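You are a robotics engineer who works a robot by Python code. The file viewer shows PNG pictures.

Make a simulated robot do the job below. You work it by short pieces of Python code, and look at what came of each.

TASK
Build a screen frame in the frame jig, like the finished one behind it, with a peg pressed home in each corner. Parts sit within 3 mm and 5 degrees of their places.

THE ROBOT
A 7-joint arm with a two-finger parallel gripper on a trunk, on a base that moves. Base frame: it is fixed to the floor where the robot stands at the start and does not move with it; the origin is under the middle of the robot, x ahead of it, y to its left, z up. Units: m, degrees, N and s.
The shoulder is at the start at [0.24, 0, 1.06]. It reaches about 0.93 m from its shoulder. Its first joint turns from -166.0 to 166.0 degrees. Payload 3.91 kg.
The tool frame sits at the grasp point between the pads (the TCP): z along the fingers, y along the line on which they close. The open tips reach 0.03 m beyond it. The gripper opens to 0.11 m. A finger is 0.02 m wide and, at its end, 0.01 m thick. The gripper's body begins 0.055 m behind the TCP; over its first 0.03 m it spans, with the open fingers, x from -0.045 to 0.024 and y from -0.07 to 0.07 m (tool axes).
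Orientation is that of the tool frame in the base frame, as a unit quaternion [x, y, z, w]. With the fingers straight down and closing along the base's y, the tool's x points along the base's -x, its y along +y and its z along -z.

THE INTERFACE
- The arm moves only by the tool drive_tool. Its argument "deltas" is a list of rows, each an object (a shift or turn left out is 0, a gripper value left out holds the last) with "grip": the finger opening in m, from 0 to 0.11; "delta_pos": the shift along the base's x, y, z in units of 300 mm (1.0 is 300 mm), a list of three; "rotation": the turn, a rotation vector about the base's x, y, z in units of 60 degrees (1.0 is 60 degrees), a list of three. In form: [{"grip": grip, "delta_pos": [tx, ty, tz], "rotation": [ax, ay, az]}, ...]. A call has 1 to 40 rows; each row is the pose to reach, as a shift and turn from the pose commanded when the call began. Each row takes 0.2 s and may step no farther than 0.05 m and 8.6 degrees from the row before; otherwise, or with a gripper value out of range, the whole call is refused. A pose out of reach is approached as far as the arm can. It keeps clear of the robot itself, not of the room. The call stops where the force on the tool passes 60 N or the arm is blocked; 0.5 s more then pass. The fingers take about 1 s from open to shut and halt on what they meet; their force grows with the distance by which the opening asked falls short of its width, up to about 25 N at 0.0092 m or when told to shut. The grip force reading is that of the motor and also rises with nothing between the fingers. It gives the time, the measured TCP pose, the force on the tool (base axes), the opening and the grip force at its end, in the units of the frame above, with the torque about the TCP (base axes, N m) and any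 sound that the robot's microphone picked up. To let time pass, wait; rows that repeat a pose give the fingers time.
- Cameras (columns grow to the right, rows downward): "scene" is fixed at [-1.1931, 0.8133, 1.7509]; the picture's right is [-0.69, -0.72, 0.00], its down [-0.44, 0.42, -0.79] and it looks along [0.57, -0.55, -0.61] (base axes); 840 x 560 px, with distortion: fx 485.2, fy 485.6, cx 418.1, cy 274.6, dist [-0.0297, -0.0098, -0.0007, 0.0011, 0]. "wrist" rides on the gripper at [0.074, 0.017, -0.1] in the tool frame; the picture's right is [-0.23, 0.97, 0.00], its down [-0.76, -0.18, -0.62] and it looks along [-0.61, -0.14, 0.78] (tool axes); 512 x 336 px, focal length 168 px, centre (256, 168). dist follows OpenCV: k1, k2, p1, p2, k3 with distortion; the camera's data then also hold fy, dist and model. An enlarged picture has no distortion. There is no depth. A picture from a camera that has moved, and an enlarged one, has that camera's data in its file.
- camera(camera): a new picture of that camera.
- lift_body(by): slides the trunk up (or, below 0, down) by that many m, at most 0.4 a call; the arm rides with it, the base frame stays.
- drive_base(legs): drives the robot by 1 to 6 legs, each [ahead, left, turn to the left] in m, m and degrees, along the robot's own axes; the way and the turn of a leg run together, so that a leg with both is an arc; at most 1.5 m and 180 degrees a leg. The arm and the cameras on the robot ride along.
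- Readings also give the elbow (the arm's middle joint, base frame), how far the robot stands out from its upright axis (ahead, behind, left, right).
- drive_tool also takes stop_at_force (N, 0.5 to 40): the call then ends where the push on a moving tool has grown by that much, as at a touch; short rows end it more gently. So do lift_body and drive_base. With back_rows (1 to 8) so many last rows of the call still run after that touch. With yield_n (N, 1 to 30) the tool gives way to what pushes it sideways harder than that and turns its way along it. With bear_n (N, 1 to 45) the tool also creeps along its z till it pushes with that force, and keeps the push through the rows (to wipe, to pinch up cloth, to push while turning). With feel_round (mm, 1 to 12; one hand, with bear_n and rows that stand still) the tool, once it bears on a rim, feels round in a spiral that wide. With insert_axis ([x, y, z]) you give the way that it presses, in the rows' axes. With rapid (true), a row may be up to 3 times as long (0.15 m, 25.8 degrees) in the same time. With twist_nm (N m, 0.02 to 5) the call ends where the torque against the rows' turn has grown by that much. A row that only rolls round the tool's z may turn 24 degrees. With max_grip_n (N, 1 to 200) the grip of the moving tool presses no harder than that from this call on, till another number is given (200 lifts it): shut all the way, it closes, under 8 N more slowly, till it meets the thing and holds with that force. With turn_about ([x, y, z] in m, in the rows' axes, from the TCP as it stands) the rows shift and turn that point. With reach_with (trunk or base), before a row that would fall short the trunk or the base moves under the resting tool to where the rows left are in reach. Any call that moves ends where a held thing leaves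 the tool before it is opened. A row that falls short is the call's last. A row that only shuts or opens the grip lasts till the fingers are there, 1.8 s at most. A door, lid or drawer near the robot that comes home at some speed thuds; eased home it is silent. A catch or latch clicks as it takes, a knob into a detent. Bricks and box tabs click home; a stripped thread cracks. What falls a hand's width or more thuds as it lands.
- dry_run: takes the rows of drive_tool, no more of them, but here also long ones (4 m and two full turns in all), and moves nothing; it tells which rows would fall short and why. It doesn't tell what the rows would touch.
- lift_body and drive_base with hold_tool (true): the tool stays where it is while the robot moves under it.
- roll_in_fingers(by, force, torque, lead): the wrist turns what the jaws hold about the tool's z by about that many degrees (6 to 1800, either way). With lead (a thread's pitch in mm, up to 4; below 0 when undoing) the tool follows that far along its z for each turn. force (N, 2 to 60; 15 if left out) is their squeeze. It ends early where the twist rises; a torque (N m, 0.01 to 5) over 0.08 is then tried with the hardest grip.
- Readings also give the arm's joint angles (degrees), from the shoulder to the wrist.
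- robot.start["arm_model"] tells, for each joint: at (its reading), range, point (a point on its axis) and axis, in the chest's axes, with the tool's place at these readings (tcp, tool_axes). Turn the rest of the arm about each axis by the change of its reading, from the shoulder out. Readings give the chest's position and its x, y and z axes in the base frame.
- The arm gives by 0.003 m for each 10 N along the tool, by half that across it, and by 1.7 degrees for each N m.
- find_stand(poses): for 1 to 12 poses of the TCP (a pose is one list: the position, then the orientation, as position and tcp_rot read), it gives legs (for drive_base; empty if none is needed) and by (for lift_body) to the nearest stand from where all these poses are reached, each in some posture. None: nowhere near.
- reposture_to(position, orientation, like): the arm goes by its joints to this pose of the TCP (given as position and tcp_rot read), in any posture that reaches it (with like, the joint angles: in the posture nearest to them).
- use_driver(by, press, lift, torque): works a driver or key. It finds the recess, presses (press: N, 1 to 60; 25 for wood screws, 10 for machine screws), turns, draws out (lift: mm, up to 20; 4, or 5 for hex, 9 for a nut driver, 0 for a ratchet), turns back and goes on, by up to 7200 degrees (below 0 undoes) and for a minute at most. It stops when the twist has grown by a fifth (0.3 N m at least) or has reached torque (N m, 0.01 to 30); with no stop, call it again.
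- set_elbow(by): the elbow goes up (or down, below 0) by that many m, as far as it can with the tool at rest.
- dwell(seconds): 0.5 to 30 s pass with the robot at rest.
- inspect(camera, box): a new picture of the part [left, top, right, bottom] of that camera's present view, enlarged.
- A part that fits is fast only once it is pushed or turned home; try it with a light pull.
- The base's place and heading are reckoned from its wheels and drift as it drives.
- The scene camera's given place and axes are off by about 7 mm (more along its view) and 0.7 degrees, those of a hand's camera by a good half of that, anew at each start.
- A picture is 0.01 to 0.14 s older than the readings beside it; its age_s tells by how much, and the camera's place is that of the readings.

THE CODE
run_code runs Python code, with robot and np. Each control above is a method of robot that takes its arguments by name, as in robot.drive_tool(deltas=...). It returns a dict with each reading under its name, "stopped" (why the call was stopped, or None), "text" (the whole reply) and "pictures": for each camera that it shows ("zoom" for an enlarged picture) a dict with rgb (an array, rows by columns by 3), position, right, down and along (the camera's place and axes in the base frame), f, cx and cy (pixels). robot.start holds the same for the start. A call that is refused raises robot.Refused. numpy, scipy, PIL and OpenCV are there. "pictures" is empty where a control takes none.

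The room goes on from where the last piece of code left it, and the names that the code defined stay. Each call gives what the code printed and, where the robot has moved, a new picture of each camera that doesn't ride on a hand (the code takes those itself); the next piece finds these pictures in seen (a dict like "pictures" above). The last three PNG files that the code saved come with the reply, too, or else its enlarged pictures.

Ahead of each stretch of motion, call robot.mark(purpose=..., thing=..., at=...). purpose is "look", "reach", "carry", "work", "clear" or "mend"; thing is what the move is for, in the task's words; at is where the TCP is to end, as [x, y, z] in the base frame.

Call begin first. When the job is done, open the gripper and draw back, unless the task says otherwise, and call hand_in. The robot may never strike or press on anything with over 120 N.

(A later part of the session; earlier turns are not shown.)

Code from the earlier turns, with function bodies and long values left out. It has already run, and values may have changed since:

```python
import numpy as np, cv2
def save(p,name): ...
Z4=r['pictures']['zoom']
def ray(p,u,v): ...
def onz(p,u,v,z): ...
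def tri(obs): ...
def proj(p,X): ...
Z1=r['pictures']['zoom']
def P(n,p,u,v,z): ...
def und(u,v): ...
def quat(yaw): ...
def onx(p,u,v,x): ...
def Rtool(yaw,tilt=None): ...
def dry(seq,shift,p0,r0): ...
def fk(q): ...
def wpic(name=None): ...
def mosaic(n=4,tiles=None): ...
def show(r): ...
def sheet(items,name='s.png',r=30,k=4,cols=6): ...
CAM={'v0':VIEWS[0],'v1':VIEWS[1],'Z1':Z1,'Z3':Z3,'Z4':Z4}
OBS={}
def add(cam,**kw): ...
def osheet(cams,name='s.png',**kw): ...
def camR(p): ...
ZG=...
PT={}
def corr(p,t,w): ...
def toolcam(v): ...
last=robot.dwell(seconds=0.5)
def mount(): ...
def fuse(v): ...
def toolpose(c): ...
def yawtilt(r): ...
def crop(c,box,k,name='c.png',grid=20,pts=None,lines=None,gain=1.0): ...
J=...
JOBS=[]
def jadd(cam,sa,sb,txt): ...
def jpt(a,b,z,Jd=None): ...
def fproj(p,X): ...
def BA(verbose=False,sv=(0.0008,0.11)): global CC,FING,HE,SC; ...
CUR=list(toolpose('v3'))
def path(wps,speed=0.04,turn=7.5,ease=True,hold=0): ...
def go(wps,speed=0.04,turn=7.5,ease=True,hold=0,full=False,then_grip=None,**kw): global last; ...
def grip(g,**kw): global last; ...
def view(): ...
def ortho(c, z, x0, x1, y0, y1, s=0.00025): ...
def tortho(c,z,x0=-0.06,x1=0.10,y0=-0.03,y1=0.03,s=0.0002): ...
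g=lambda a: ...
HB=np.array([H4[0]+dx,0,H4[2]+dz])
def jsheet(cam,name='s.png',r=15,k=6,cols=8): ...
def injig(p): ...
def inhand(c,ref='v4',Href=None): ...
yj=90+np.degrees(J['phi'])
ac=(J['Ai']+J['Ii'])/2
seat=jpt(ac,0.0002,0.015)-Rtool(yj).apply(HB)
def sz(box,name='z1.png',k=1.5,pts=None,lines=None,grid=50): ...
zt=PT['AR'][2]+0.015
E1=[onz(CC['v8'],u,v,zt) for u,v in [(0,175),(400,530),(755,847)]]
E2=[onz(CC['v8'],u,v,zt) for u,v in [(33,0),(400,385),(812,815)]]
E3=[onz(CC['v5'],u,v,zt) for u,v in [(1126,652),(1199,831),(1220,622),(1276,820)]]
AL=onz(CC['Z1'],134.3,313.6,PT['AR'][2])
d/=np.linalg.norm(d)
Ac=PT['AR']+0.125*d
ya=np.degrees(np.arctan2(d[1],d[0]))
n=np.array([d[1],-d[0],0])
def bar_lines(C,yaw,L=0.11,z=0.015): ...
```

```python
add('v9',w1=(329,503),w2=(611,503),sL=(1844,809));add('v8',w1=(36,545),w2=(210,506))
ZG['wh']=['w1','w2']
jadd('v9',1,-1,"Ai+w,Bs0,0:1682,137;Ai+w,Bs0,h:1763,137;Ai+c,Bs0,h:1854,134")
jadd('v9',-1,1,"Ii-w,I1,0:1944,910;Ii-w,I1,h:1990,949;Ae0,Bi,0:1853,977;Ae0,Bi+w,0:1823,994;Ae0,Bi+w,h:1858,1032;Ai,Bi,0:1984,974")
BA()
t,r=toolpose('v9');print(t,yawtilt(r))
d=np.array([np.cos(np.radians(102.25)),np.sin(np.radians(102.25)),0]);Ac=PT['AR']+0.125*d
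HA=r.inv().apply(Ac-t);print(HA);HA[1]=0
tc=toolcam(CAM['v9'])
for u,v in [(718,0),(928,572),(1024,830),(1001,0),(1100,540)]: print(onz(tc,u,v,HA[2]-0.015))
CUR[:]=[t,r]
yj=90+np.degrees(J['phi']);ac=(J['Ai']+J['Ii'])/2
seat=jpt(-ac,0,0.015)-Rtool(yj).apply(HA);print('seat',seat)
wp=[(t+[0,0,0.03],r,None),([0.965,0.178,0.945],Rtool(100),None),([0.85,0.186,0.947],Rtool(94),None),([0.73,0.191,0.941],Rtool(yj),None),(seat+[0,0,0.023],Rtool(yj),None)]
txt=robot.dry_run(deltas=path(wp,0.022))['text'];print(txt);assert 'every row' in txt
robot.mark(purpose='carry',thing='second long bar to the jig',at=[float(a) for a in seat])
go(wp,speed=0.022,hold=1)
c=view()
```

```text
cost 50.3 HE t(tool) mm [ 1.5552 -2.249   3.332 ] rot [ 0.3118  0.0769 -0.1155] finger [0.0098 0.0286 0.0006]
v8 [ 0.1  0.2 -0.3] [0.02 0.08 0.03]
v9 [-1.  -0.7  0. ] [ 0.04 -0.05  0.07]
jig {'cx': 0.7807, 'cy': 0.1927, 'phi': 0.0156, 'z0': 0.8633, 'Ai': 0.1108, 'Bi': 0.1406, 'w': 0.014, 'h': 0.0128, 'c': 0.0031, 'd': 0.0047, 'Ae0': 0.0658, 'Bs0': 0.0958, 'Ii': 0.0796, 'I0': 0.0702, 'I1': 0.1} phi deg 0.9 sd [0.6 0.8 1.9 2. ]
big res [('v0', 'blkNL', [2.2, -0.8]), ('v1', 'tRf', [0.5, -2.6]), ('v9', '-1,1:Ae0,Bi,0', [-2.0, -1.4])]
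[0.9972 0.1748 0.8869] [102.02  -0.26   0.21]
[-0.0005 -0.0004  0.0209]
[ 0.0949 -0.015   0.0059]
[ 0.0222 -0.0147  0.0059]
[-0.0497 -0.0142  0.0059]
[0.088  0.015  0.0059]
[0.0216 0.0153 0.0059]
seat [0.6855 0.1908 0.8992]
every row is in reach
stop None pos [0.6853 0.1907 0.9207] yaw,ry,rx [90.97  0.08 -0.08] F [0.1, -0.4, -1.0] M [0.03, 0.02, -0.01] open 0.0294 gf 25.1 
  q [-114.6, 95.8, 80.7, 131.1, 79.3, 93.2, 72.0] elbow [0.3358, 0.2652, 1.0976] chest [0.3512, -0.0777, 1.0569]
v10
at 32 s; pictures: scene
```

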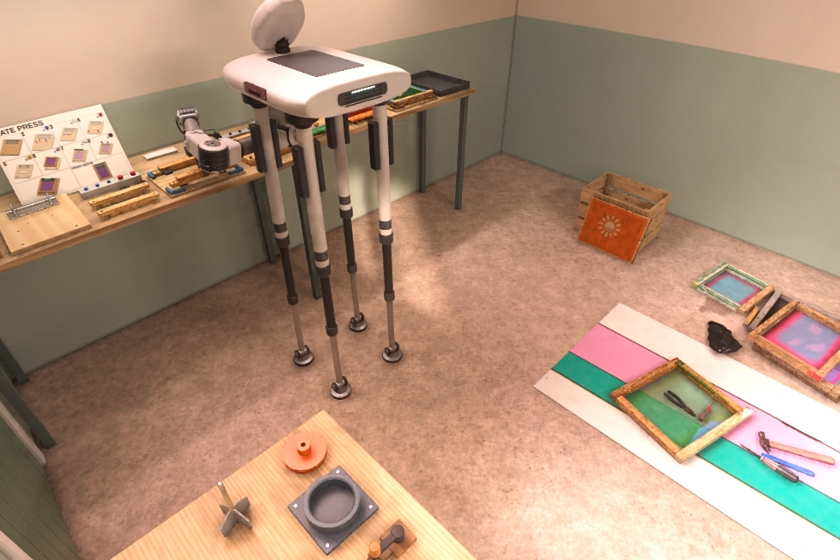

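View /workdir/runs/start0/view10.jpg

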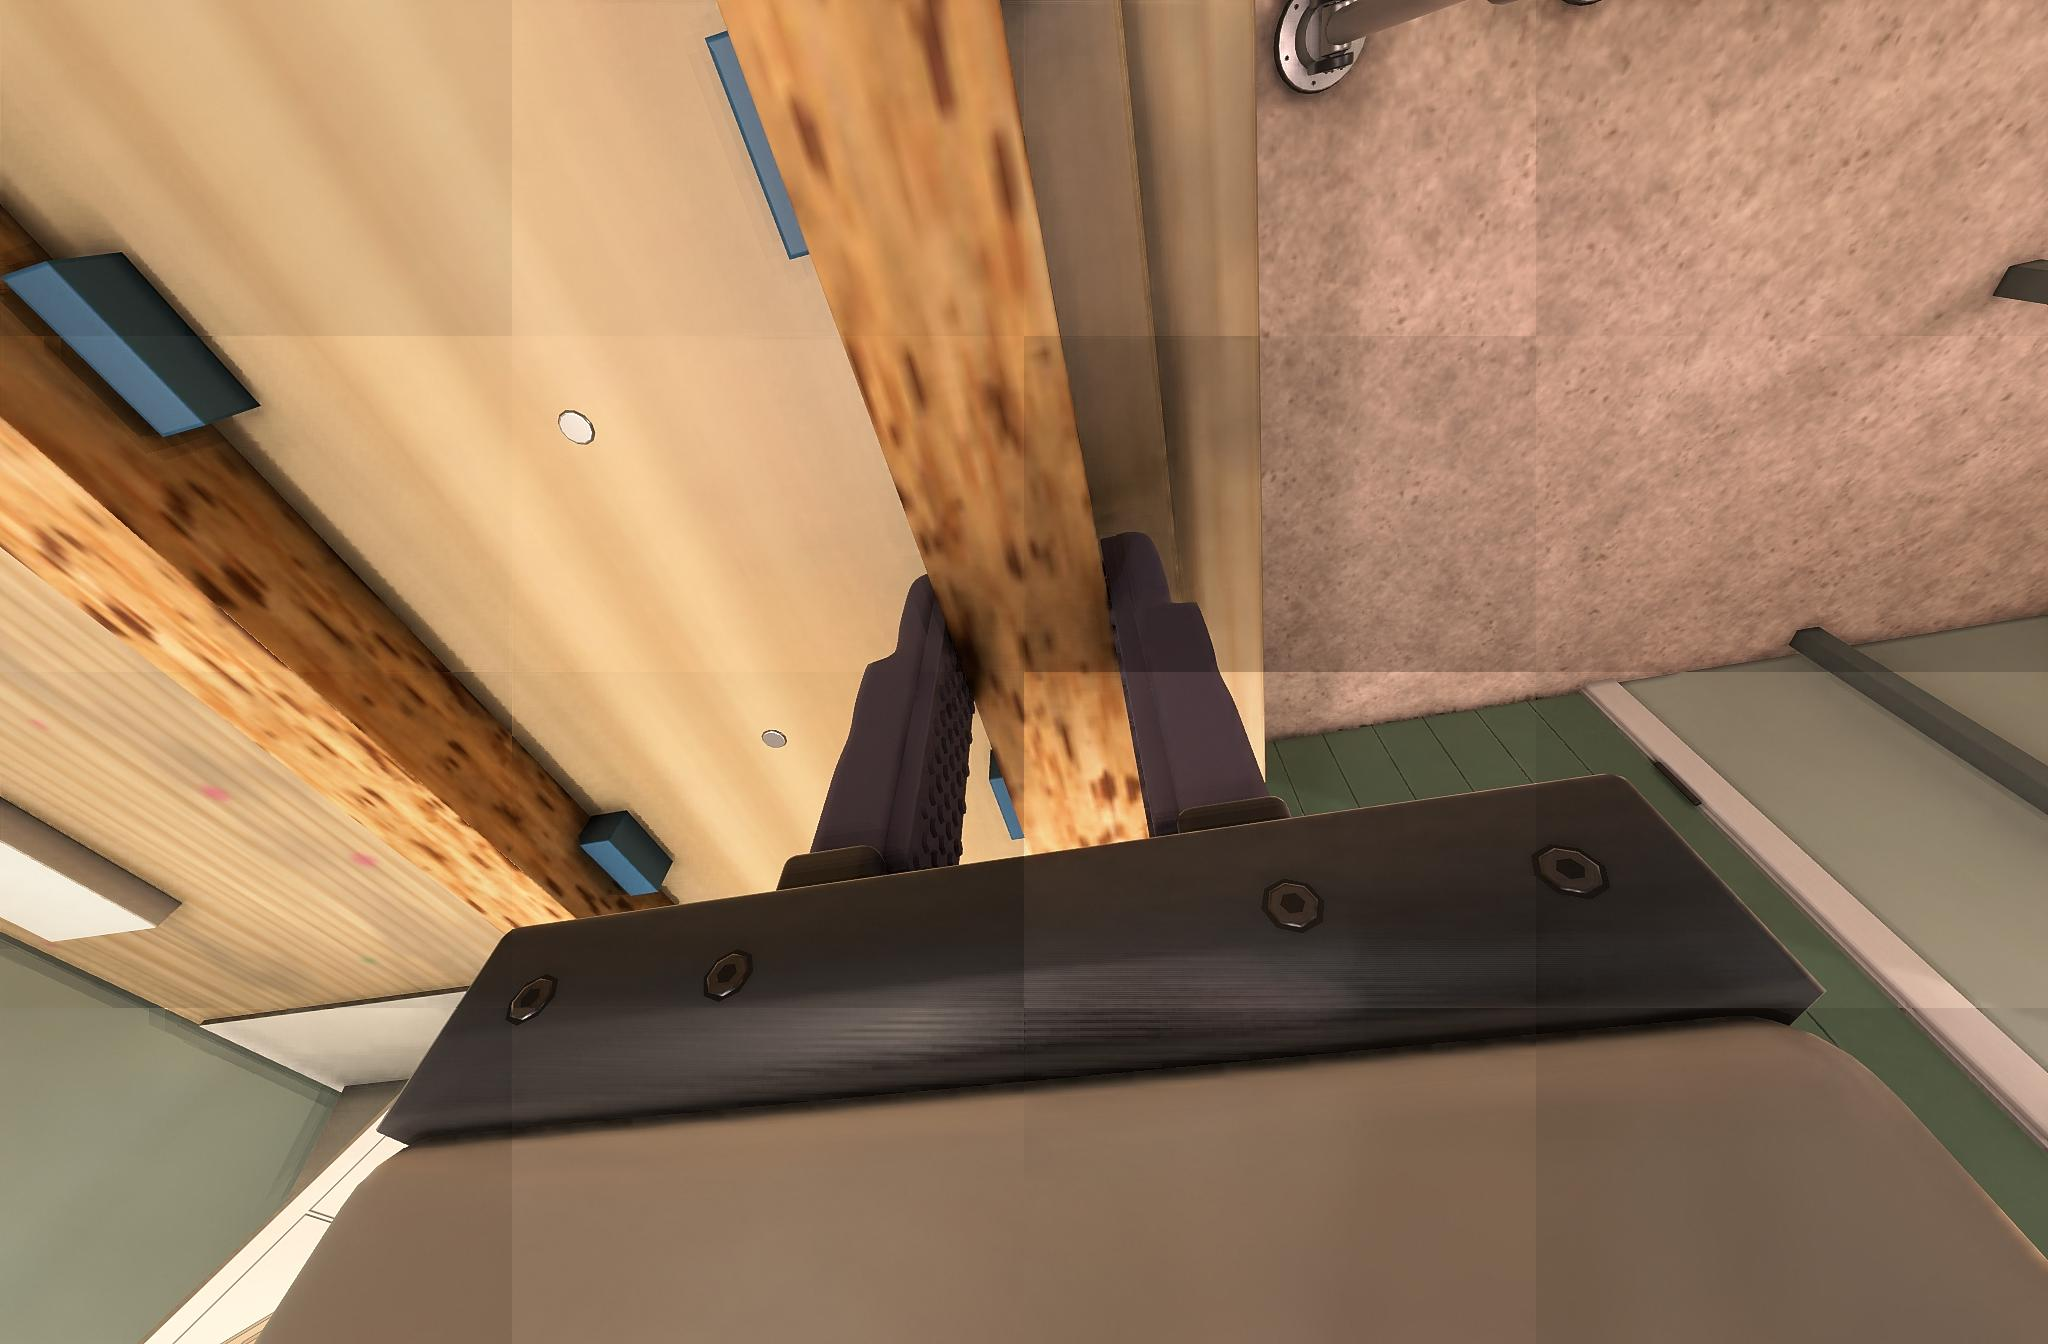

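```python
add('v10',sR=(576.5,427),sL=(774,739))
jadd('v10',1,-1,"Ii-w,I1,0:122,252;Ii-w,I0,0:260,405;Ii-w,I1,h:49,261;Ii-c,I1,h:3,277;Ii-c,I0,h:163,436;Ii-w,I0,h:205,424")
jadd('v10',-1,-1,"Ii-w,I1,h:705,38;Ii-w,I0,h:790,260")
jadd('v10',1,1,"Ii-w,I0,0:627,810;Ii-w,I1,0:673,861;Ii-w,I1,h:657,892;Ii-c,I1,h:629,895")
jadd('v10',-1,1,"Ii-w,I1,h:1012,839")
BA()
t,r=toolpose('v10');print(t,yawtilt(r))
inhand('v10','v9',HA)
print('bar centre in jig',injig(t+r.apply(HA)),'ends',injig(t+r.apply(HA+[0.14,0,0])),injig(t+r.apply(HA-[0.14,0,0])),'want a',(J['Ai']+J['Ii'])/2)
ac=(J['Ai']+J['Ii'])/2
sz([140,140,240,207],pts=[t+r.apply(HA+[0.125,0,0]),t+r.apply(HA-[0.125,0,0]),jpt(ac,0.125,0.015),jpt(-J['Ai']-J['w'],J['Bi']+J['w'],J['h']),jpt(J['Ai']+J['w'],J['Bi']+J['w'],J['h']),jpt(-J['Ai']-J['w'],J['Bi']+J['w'],0)])
```

```text
cost 58.0 HE t(tool) mm [ 1.6337 -2.1592  3.2885] rot [ 0.2951  0.0502 -0.1098] finger [0.0098 0.0286 0.0007]
v9 [-1.1 -0.7 -0. ] [ 0.05 -0.04  0.06]
v10 [ 0.4 -0.2 -0. ] [ 0.01 -0.05  0.01]
jig {'cx': 0.7809, 'cy': 0.1926, 'phi': 0.0155, 'z0': 0.8635, 'Ai': 0.1107, 'Bi': 0.1405, 'w': 0.014, 'h': 0.0128, 'c': 0.0031, 'd': 0.0047, 'Ae0': 0.0657, 'Bs0': 0.0957, 'Ii': 0.0795, 'I0': 0.0701, 'I1': 0.1} phi deg 0.89 sd [0.5 0.7 1.4 1.9]
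big res [('v0', 'blkNL', [2.1, -0.8]), ('v1', 'tRf', [0.6, -2.6]), ('v9', '-1,1:Ae0,Bi,0', [-2.0, -1.4])]
[0.6851 0.1902 0.9211] [90.93  0.08 -0.13]
[[ 0.9492  0.0015 -0.0004 -0.0002]
 [ 0.9767  0.0015 -0.0006 -0.0002]
 [ 0.9843  0.0015 -0.0002 -0.0002]
 [ 0.9553  0.0015 -0.0014 -0.0002]]
bar centre in jig [-0.0958 -0.0005  0.0368] ends [-0.0957 -0.1405  0.0371] [-0.0959  0.1395  0.0365] want a 0.09511406155116828
at 32 s; pictures: z1.png
```

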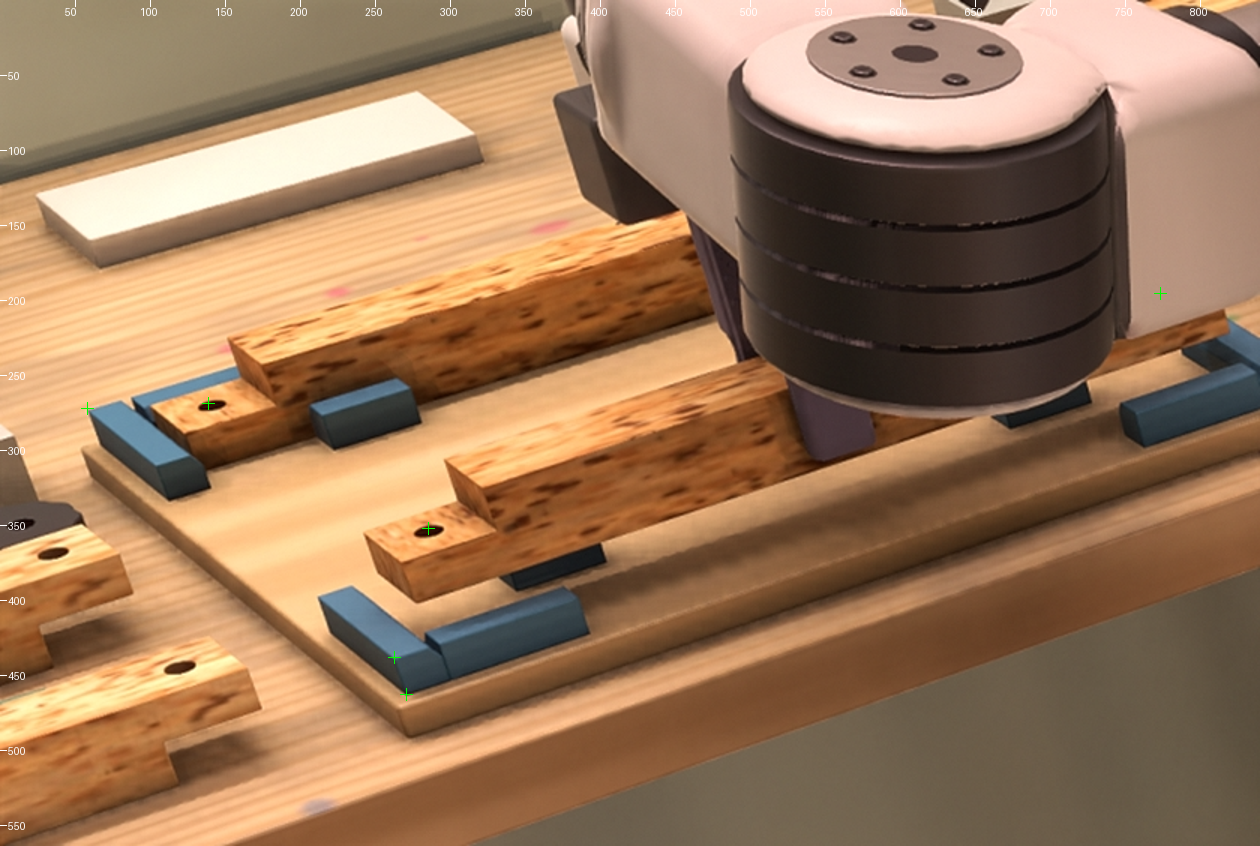

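```python
CAM['S10']=CAM['ZS'];CC['S10']=CC['ZS']
crop('S10',(30,220,310,350),4,'c1.png',gain=0.8)
crop('S10',(190,300,430,490),5,'c2.png',gain=0.8)
```

```text
at 32 s; pictures: c1.png, c2.png
```

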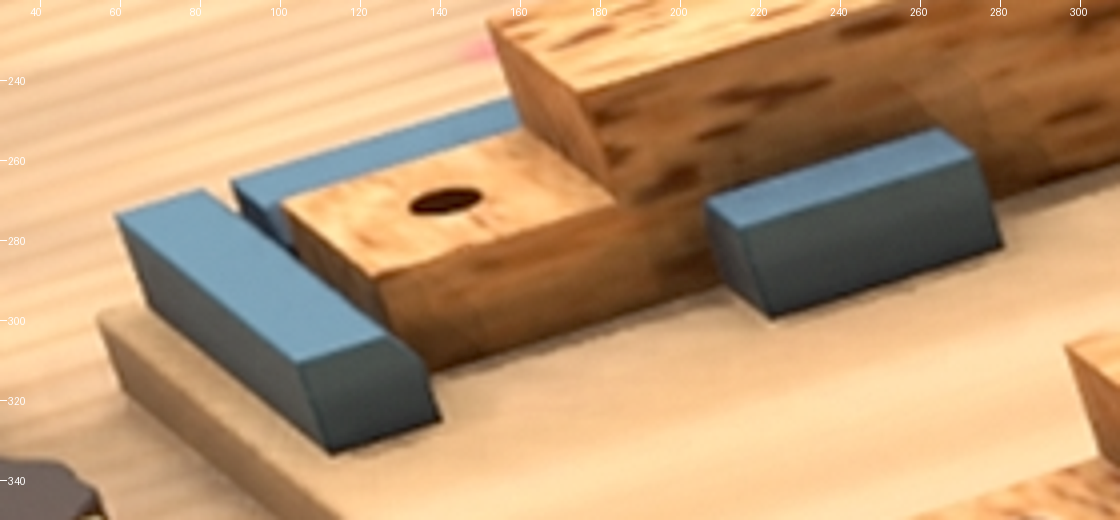

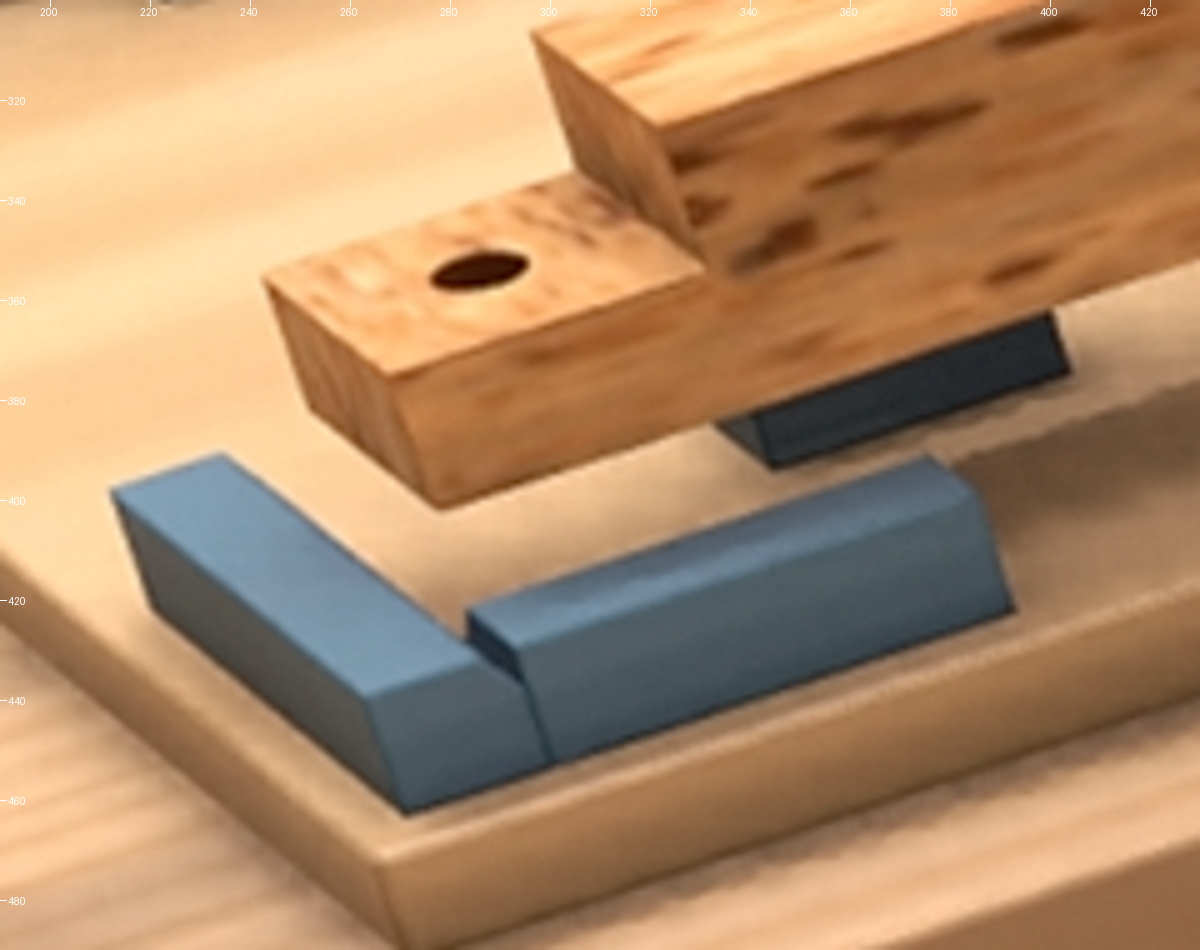

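```python
jadd('S10',1,1,"Ai+w,Bi+w,h:58.7,273.7;Ai+w,Bi+c,h:81,267;Ae0,Bi+w,0:113,333.5;Ae0,Bi,0:140.7,325;Ae0,Bi+w,h:105,310.7;Ai+w,Bi,h:87.5,265;Ii-w,I1,0:223,299.7;Ii-w,I0,0:281,281.5")
jadd('S10',-1,1,"Ae0,Bi+w,h:211.8,398;Ae0,Bi+c,h:234.4,390.4;Ai+w,Bi+w,0:271.2,463;Ai+w,Bi+w,h:263.6,439.4;Ai+w,Bs0,0:393.4,422;Ai+c,Bs0,h:376,390.6;Ii,I1,0:345,394;Ii,I0,0:404.6,374.6")
BA()
t,r=toolpose('v10');print(t,yawtilt(r))
cs=CC['S10']
print('B hole',injig(onz(cs,141.5,270.4,J['z0']+0.015)))
P=t+r.apply(HA-[0.125,0,0]);print('A hole pred',injig(P),proj(cs,P))
for dz in (0,-0.0005,-0.001): print(dz,injig(onz(cs,286,354.1,P[2]+dz)))
```

```text
cost 61.2 HE t(tool) mm [ 1.6574 -2.1514  3.31  ] rot [ 0.2845  0.0493 -0.1112] finger [0.0098 0.0287 0.0007]
v9 [-1.1 -0.7 -0. ] [ 0.05 -0.04  0.06]
v10 [ 0.3 -0.2 -0. ] [ 0.02 -0.05  0.  ]
jig {'cx': 0.7809, 'cy': 0.1926, 'phi': 0.0156, 'z0': 0.8635, 'Ai': 0.1107, 'Bi': 0.1405, 'w': 0.014, 'h': 0.0128, 'c': 0.0031, 'd': 0.0047, 'Ae0': 0.0657, 'Bs0': 0.0957, 'Ii': 0.0795, 'I0': 0.0701, 'I1': 0.0999} phi deg 0.89 sd [0.5 0.7 1.4 1.9]
big res [('v0', 'blkNL', [2.1, -0.8]), ('v1', 'tRf', [0.6, -2.6]), ('v9', '-1,1:Ae0,Bi,0', [-2.0, -1.4])]
[0.6852 0.1902 0.9211] [90.93  0.08 -0.13]
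B hole [0.0936 0.1247 0.015 ]
A hole pred [-0.0959  0.1245  0.0365] [285.5324 352.8086]
0 [-0.0974  0.1249  0.0365]
-0.0005 [-0.0963  0.1246  0.036 ]
-0.001 [-0.0952  0.1243  0.0355]
at 32 s; pictures: none, as the robot has not moved
```

```python
CUR[:]=toolpose('v10')
yj=90+np.degrees(J['phi']);ac=(J['Ai']+J['Ii'])/2
seat=jpt(-ac,0.0,0.015)-Rtool(yj).apply(HA);print('seat',seat)
go([(seat+[0,0,0.016],Rtool(yj),None),(seat+[0,0,-0.003],Rtool(yj),None)],speed=0.004,stop_at_force=6)
sz([140,140,240,207],pts=[jpt(ac,0.125,0.015),jpt(-ac,0.125,0.015),jpt(-ac,-0.125,0.015)])
CC['Z4']=corr(Z4,SC[:3],SC[3:]);zt=J['z0']+0.018
for n in ('CL','CR','DL','DR'): print(n,onz(CC['Z4'],*OBS[('Z4',n)],zt))
print(PT['DR'])
for n,u,v,z in [('teal',194,348,0.86),('teal',455,270,0.86),('teal',194,348,0.87),('teal',455,270,0.87),('knob',388,198,0.863),('knob',503,162,0.863),('grey',102,285,0.8515),('grey',510,150,0.8515)]: print(n,onz(CC['Z4'],u,v,z))
rr=robot.inspect(camera='scene',box=[85,175,165,228]);save(rr['pictures']['zoom'],'z2.png')
```

```text
seat [0.6859 0.1906 0.8994]
stop stopped in row 6: the force on the tool changed by as much as was asked; the commanded pose now lies on the row's line, as far along as the tool got pos [0.6869 0.1895 0.9075] yaw,ry,rx [90.97 -0.16  0.33] F [0.1, -0.2, -0.9] M [-0.02, 0.01, 0.01] open 0.0294 gf 25.3 
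  q [-114.6, 95.0, 82.6, 131.6, 81.6, 92.1, 71.8] elbow [0.3322, 0.2602, 1.0925] chest [0.3513, -0.0776, 1.0568]
t: 33.4
position: [0.6869, 0.1895, 0.9075]
tcp_rot: [0.713, -0.701, -0.001, -0.003]
wrist_force: [0.1, -0.2, -0.9]
moment: [-0.02, 0.01, 0.01]
opening: 0.0294
grip_force: 25.3
joint angles: [-114.6, 95.0, 82.6, 131.6, 81.6, 92.1, 71.8]
elbow: [0.3322, 0.2602, 1.0925]
joints allow a turn about the tool's z of: [100.0, -190.0]
trunk travel left (down, up): [-0.572, 0.11]
robot x, y, heading: [0.2108, -0.0787, 0.3]
stands out: [0.533, 0.34, 0.405, 0.34]
chest position: [0.3513, -0.0776, 1.0568]
chest axes: [[1.0, 0.0035, -0.0001], [-0.0035, 1.0, -0.0001], [0.0001, 0.0001, 1.0]]
stopped in row 6: the force on the tool changed by as much as was asked; the commanded pose now lies on the row's line, as far along as the tool got
CL [0.7825 0.5885 0.8815]
CR [0.7895 0.3986 0.8815]
DL [0.6791 0.5884 0.8815]
DR [0.6826 0.3984 0.8815]
[0.6838 0.3981 0.8809]
teal [0.7515 0.5929 0.86  ]
teal [0.7462 0.4573 0.86  ]
teal [0.7295 0.5954 0.87  ]
teal [0.7243 0.4613 0.87  ]
knob [0.8603 0.4557 0.863 ]
knob [0.8623 0.3893 0.863 ]
grey [0.8857 0.6066 0.8515]
grey [0.9031 0.3748 0.8515]
at 33 s; pictures: scene, z1.png, z2.png
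```

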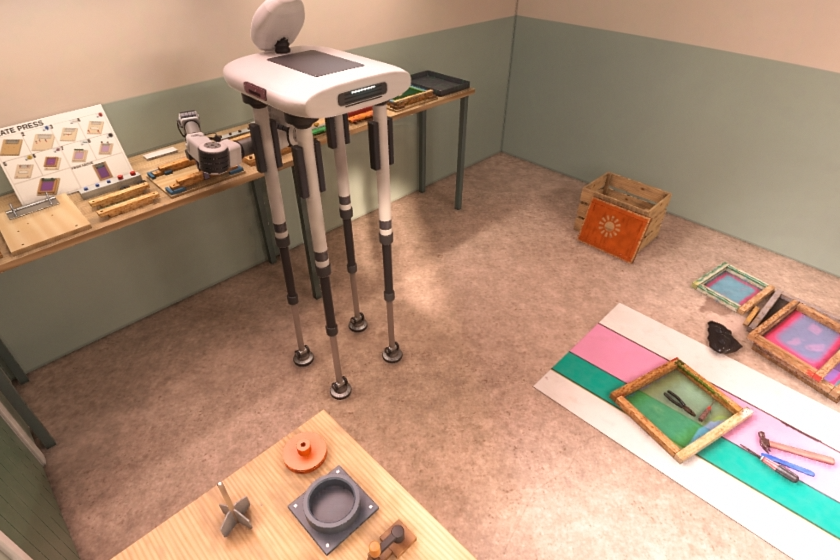

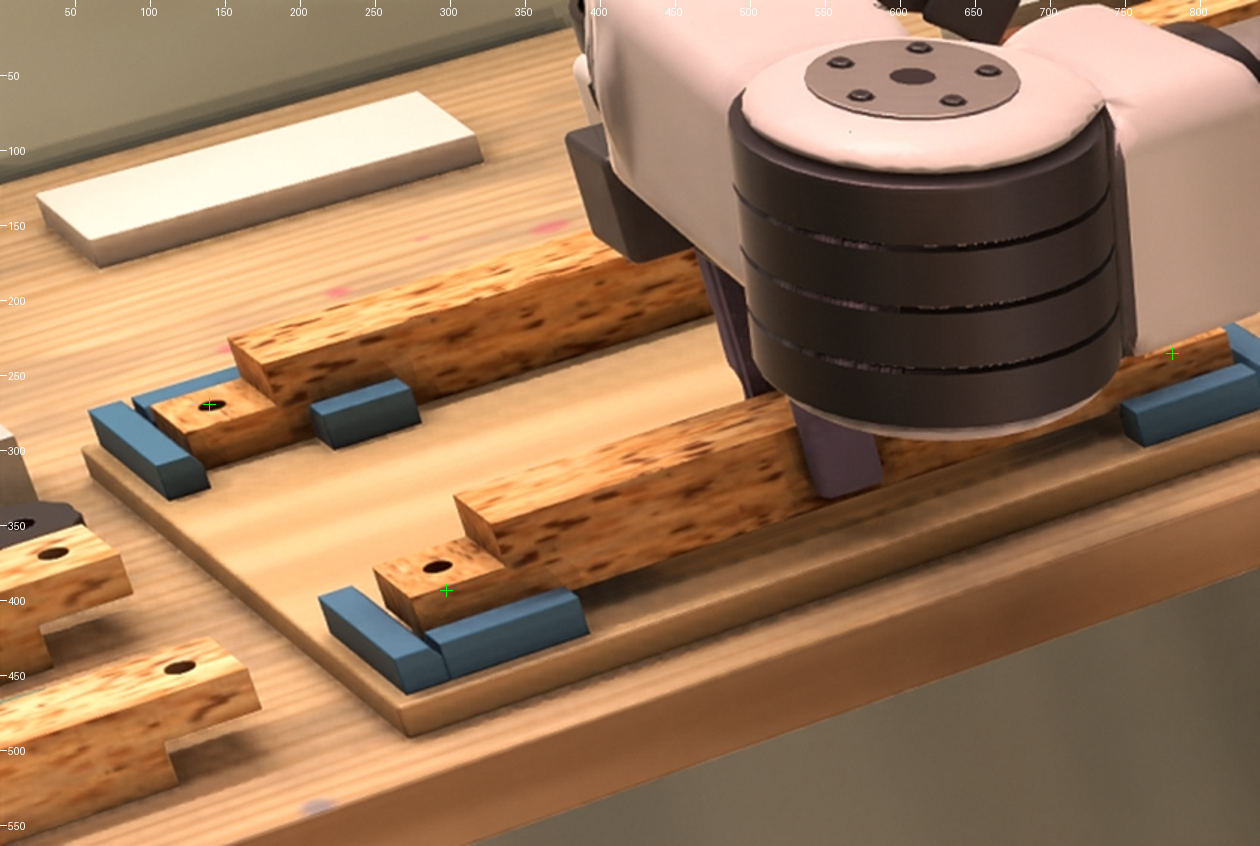

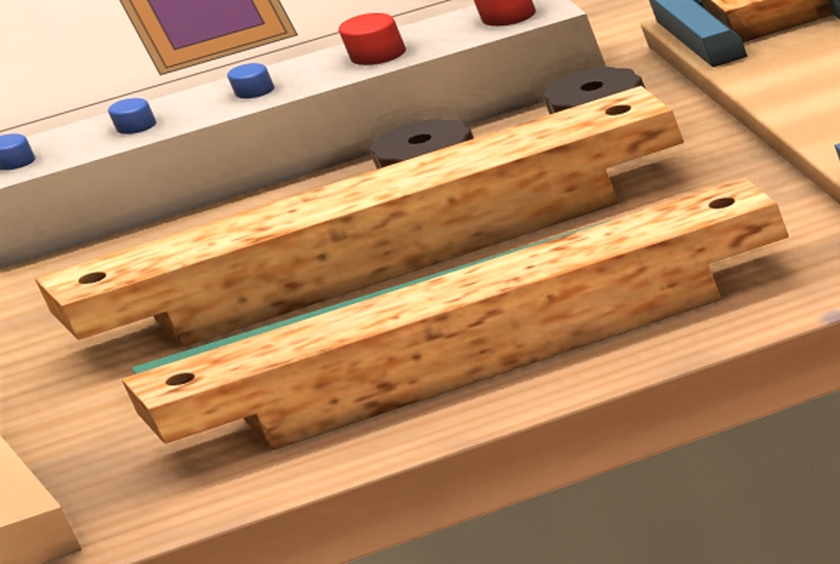

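```python
c=view()
def track(src,dst,r=14,search=12,minncc=0.8,zplane=None):
    """carry a view's landmarks over to a nearby view by warped patches"""
    gs=g(np.asarray(CAM[src]['rgb']));gd=g(np.asarray(CAM[dst]['rgb']));n=0
    items=[('o',n_,PT[n_],uv) for (c_,n_),uv in list(OBS.items()) if c_==src and n_ in PT]
    for j in list(JOBS):
        if j[0]==src:
            a,b,z=eval(j[3],{},J);items.append(('j',j,jpt(j[1]*a,j[2]*b,z),j[5]))
    for kind,key,X,uv in items:
        p=proj(CC[dst],X)
        if not(r+search<p[0]<2048-r-search and r+search<p[1]<1100): continue
        Q=np.array([X+[a,b,0] for a in(-.004,.004) for b in(-.004,.004)])
        us=fproj(CC[src],Q)-proj(CC[src],X)+uv;ud=fproj(CC[dst],Q)
        pi=np.round(p)
        H=cv2.getPerspectiveTransform(np.float32(ud-p+r),np.float32(us-0.5))
        T=cv2.warpPerspective(gs,H,(2*r+1,2*r+1),flags=cv2.INTER_LINEAR|cv2.WARP_INVERSE_MAP,borderMode=cv2.BORDER_REPLICATE)
        x,y=int(pi[0]),int(pi[1]);W=gd[y-r-search:y+r+search+1,x-r-search:x+r+search+1]
        m=cv2.matchTemplate(W,T,cv2.TM_CCOEFF_NORMED);_,mx,_,l=cv2.minMaxLoc(m)
        if mx<minncc or min(l)==0 or max(l)==2*search: continue
        sub=lambda a,b,c:(a-c)/(2*(a-2*b+c))
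        q=(x+l[0]-search+sub(*m[l[1],l[0]-1:l[0]+2])+0.5,y+l[1]-search+sub(*m[l[1]-1:l[1]+2,l[0]])+0.5)
        if kind=='o': OBS[(dst,key)]=q
        else: JOBS.append((dst,key[1],key[2],key[3],key[4],np.array(q)))
        n+=1
    print('tracked',n,'of',len(items))
track('v10',c,minncc=0.9)
jsheet(c,r=25,k=4,cols=7)
BA()
t,r=toolpose(c);print(t,yawtilt(r))
inhand(c,'v9',HA)
print('bar centre in jig',injig(t+r.apply(HA)),'ends',injig(t+r.apply(HA+[0.14,0,0])),injig(t+r.apply(HA-[0.14,0,0])),'want a',(J['Ai']+J['Ii'])/2)
print(injig(onz(CC['ZS'],438/1.5,567/1.5,(t+r.apply(HA-[0.125,0,0]))[2])))
```

```text
v11
tracked 8 of 15
cost 63.5 HE t(tool) mm [ 1.7508 -2.0829  3.292 ] rot [ 0.2548  0.0325 -0.1108] finger [0.0098 0.0287 0.0007]
v10 [-0.1 -0.1 -0. ] [ 0.02 -0.03 -0.01]
v11 [ 0.7 -0.3  0.2] [-0.03  0.01 -0.02]
jig {'cx': 0.7812, 'cy': 0.1925, 'phi': 0.0156, 'z0': 0.8637, 'Ai': 0.1106, 'Bi': 0.1405, 'w': 0.014, 'h': 0.0128, 'c': 0.0031, 'd': 0.0047, 'Ae0': 0.0657, 'Bs0': 0.0957, 'Ii': 0.0794, 'I0': 0.0701, 'I1': 0.0999} phi deg 0.89 sd [0.4 0.7 1.2 1.9]
big res [('v0', 'blkNL', [2.1, -0.7]), ('v1', 'tRf', [0.6, -2.6]), ('v9', '-1,1:Ae0,Bi,0', [-2.0, -1.4])]
[0.6866 0.1904 0.9078] [90.99 -0.18  0.33]
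[[ 0.9182  0.0015 -0.0004 -0.0002]
 [ 0.9571  0.0015 -0.0006 -0.0002]
 [ 0.9848  0.0015 -0.0002 -0.0002]
 [ 0.947   0.0015 -0.0014 -0.0002]]
bar centre in jig [-0.0945 -0.0001  0.0233] ends [-0.0943 -0.1401  0.0225] [-0.0948  0.1399  0.024 ] want a 0.09501614131153902
[-0.0966  0.1256  0.024 ]
at 33 s; pictures: s.png
```

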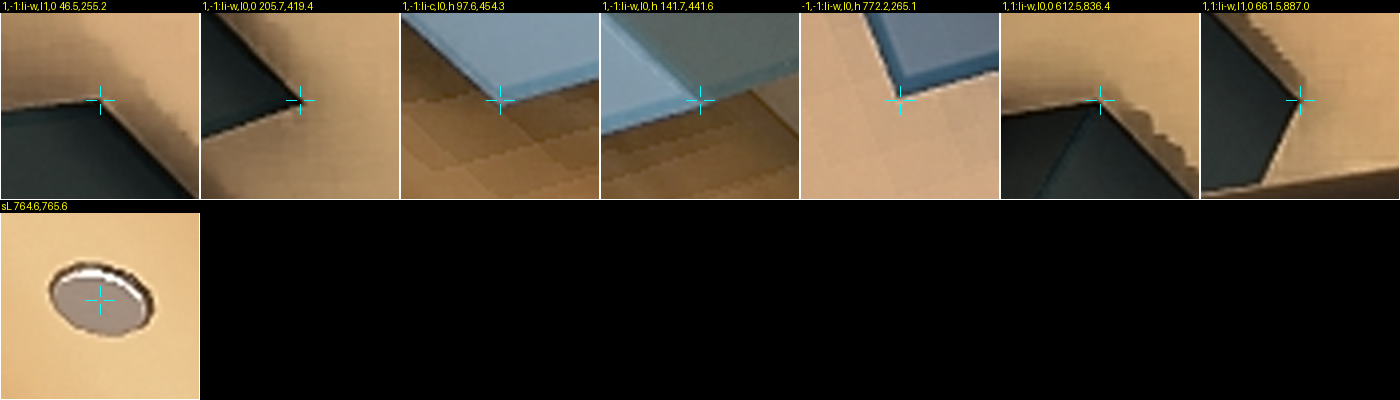

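```python
CUR[:]=toolpose('v11')
yj=90+np.degrees(J['phi']);ac=(J['Ai']+J['Ii'])/2
seat=jpt(-ac-0.0002,0.0,0.015)-Rtool(yj).apply(HA);print('seat',seat)
go([(seat+[0,0,0.006],Rtool(yj),None),(seat+[0,0,-0.003],Rtool(yj),None)],speed=0.003,stop_at_force=12)
sz([140,140,240,207],pts=[jpt(ac,0.125,0.015),jpt(-ac,0.125,0.015),jpt(-ac,-0.125,0.015)])
```

```text
seat [0.686  0.1906 0.8995]
stop None pos [0.6859 0.1916 0.8986] yaw,ry,rx [90.97  0.16  0.16] F [-0.1, 0.7, 2.4] M [-0.11, -0.07, -0.16] open 0.0294 gf 24.4 
  q [-114.6, 94.5, 83.9, 131.8, 82.7, 91.7, 71.8] elbow [0.3318, 0.2649, 1.0903] chest [0.3512, -0.0777, 1.0569]
at 35 s; pictures: scene, z1.png
```

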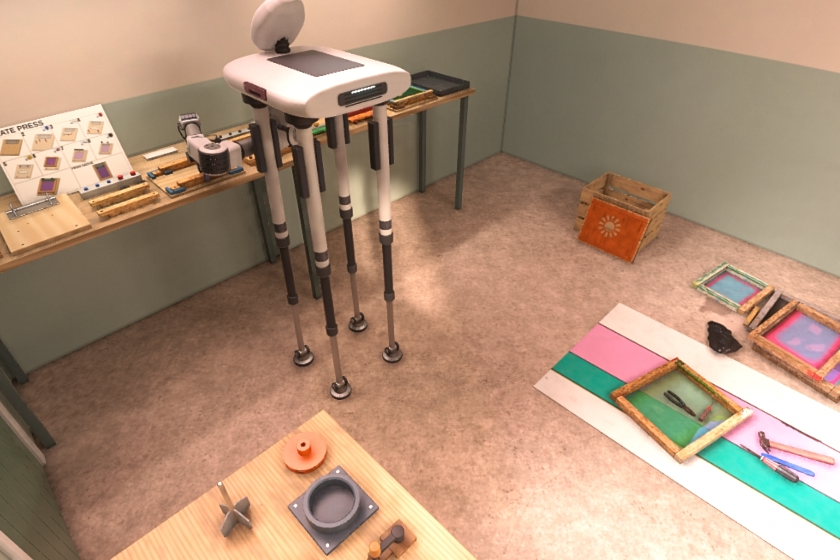

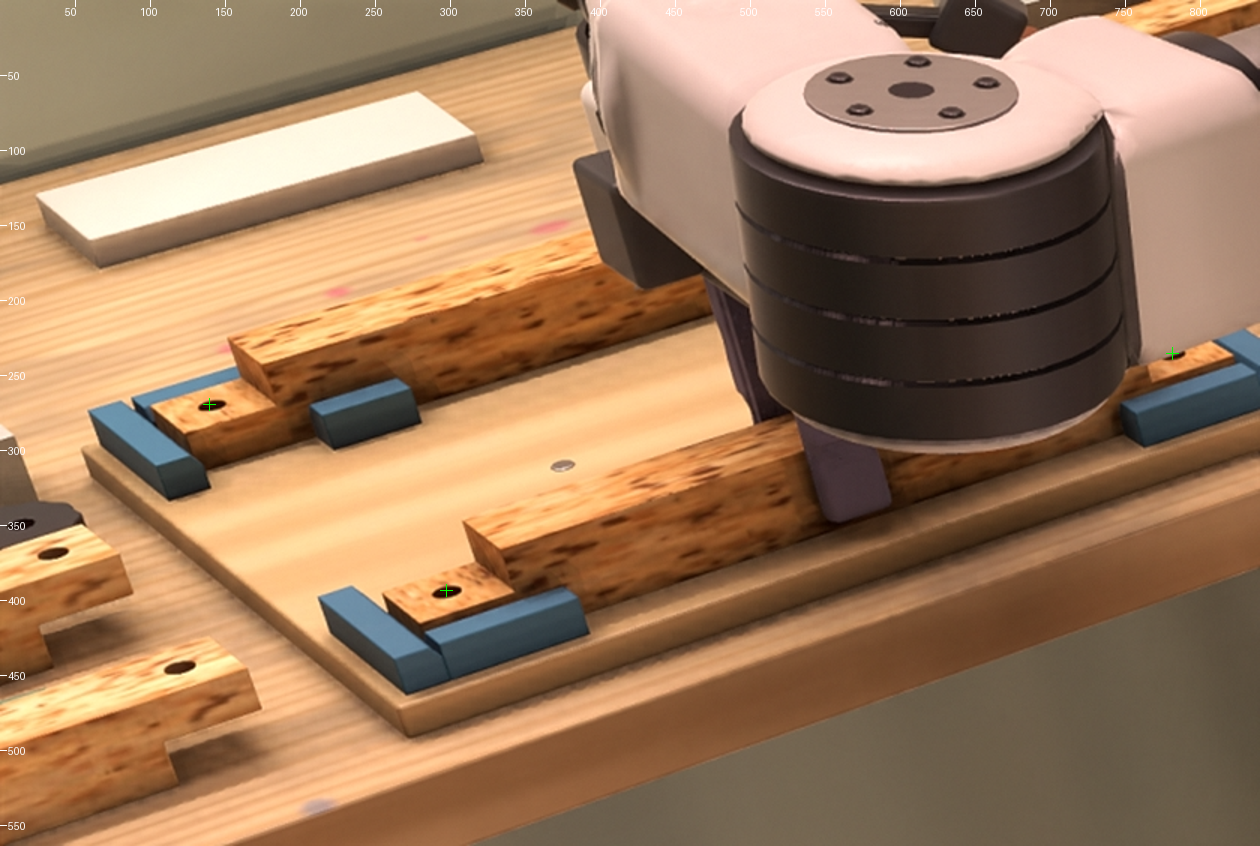

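```python
robot.mark(purpose='clear',thing='second long bar in the jig',at=[0.686,0.2,0.94])
grip(0.05)
robot.mark(purpose='reach',thing='near short bar',at=[0.681,0.4935,0.886])
p=CUR[0]
go([(p+[0,0.001,0.03],Rtool(yj),None),([0.686,0.23,0.96],Rtool(91),None),([0.686,0.40,0.975],Rtool(91),None)],speed=0.035,hold=1)
c=view()
```

```text
stop None pos [0.6859 0.1916 0.8986] yaw,ry,rx [91.05  0.16  0.16] F [0.1, -0.3, 0.5] M [0.03, -0.01, -0.01] open 0.0504 gf 0.1 
  q [-114.6, 94.5, 83.8, 131.7, 82.6, 91.7, 71.8] elbow [0.331, 0.265, 1.087] chest [0.3512, -0.0776, 1.0568]
stop None pos [0.6862 0.3989 0.9727] yaw,ry,rx [90.81  0.08 -0.08] F [-0.6, 0.1, -0.6] M [-0.03, 0.0, 0.0] open 0.0504 gf 0.0 
  q [-110.9, 97.9, 79.7, 93.7, 81.2, 99.7, 105.1] elbow [0.3527, 0.2667, 1.1121] chest [0.3512, -0.0777, 1.0568]
v12
at 38 s; pictures: scene
```

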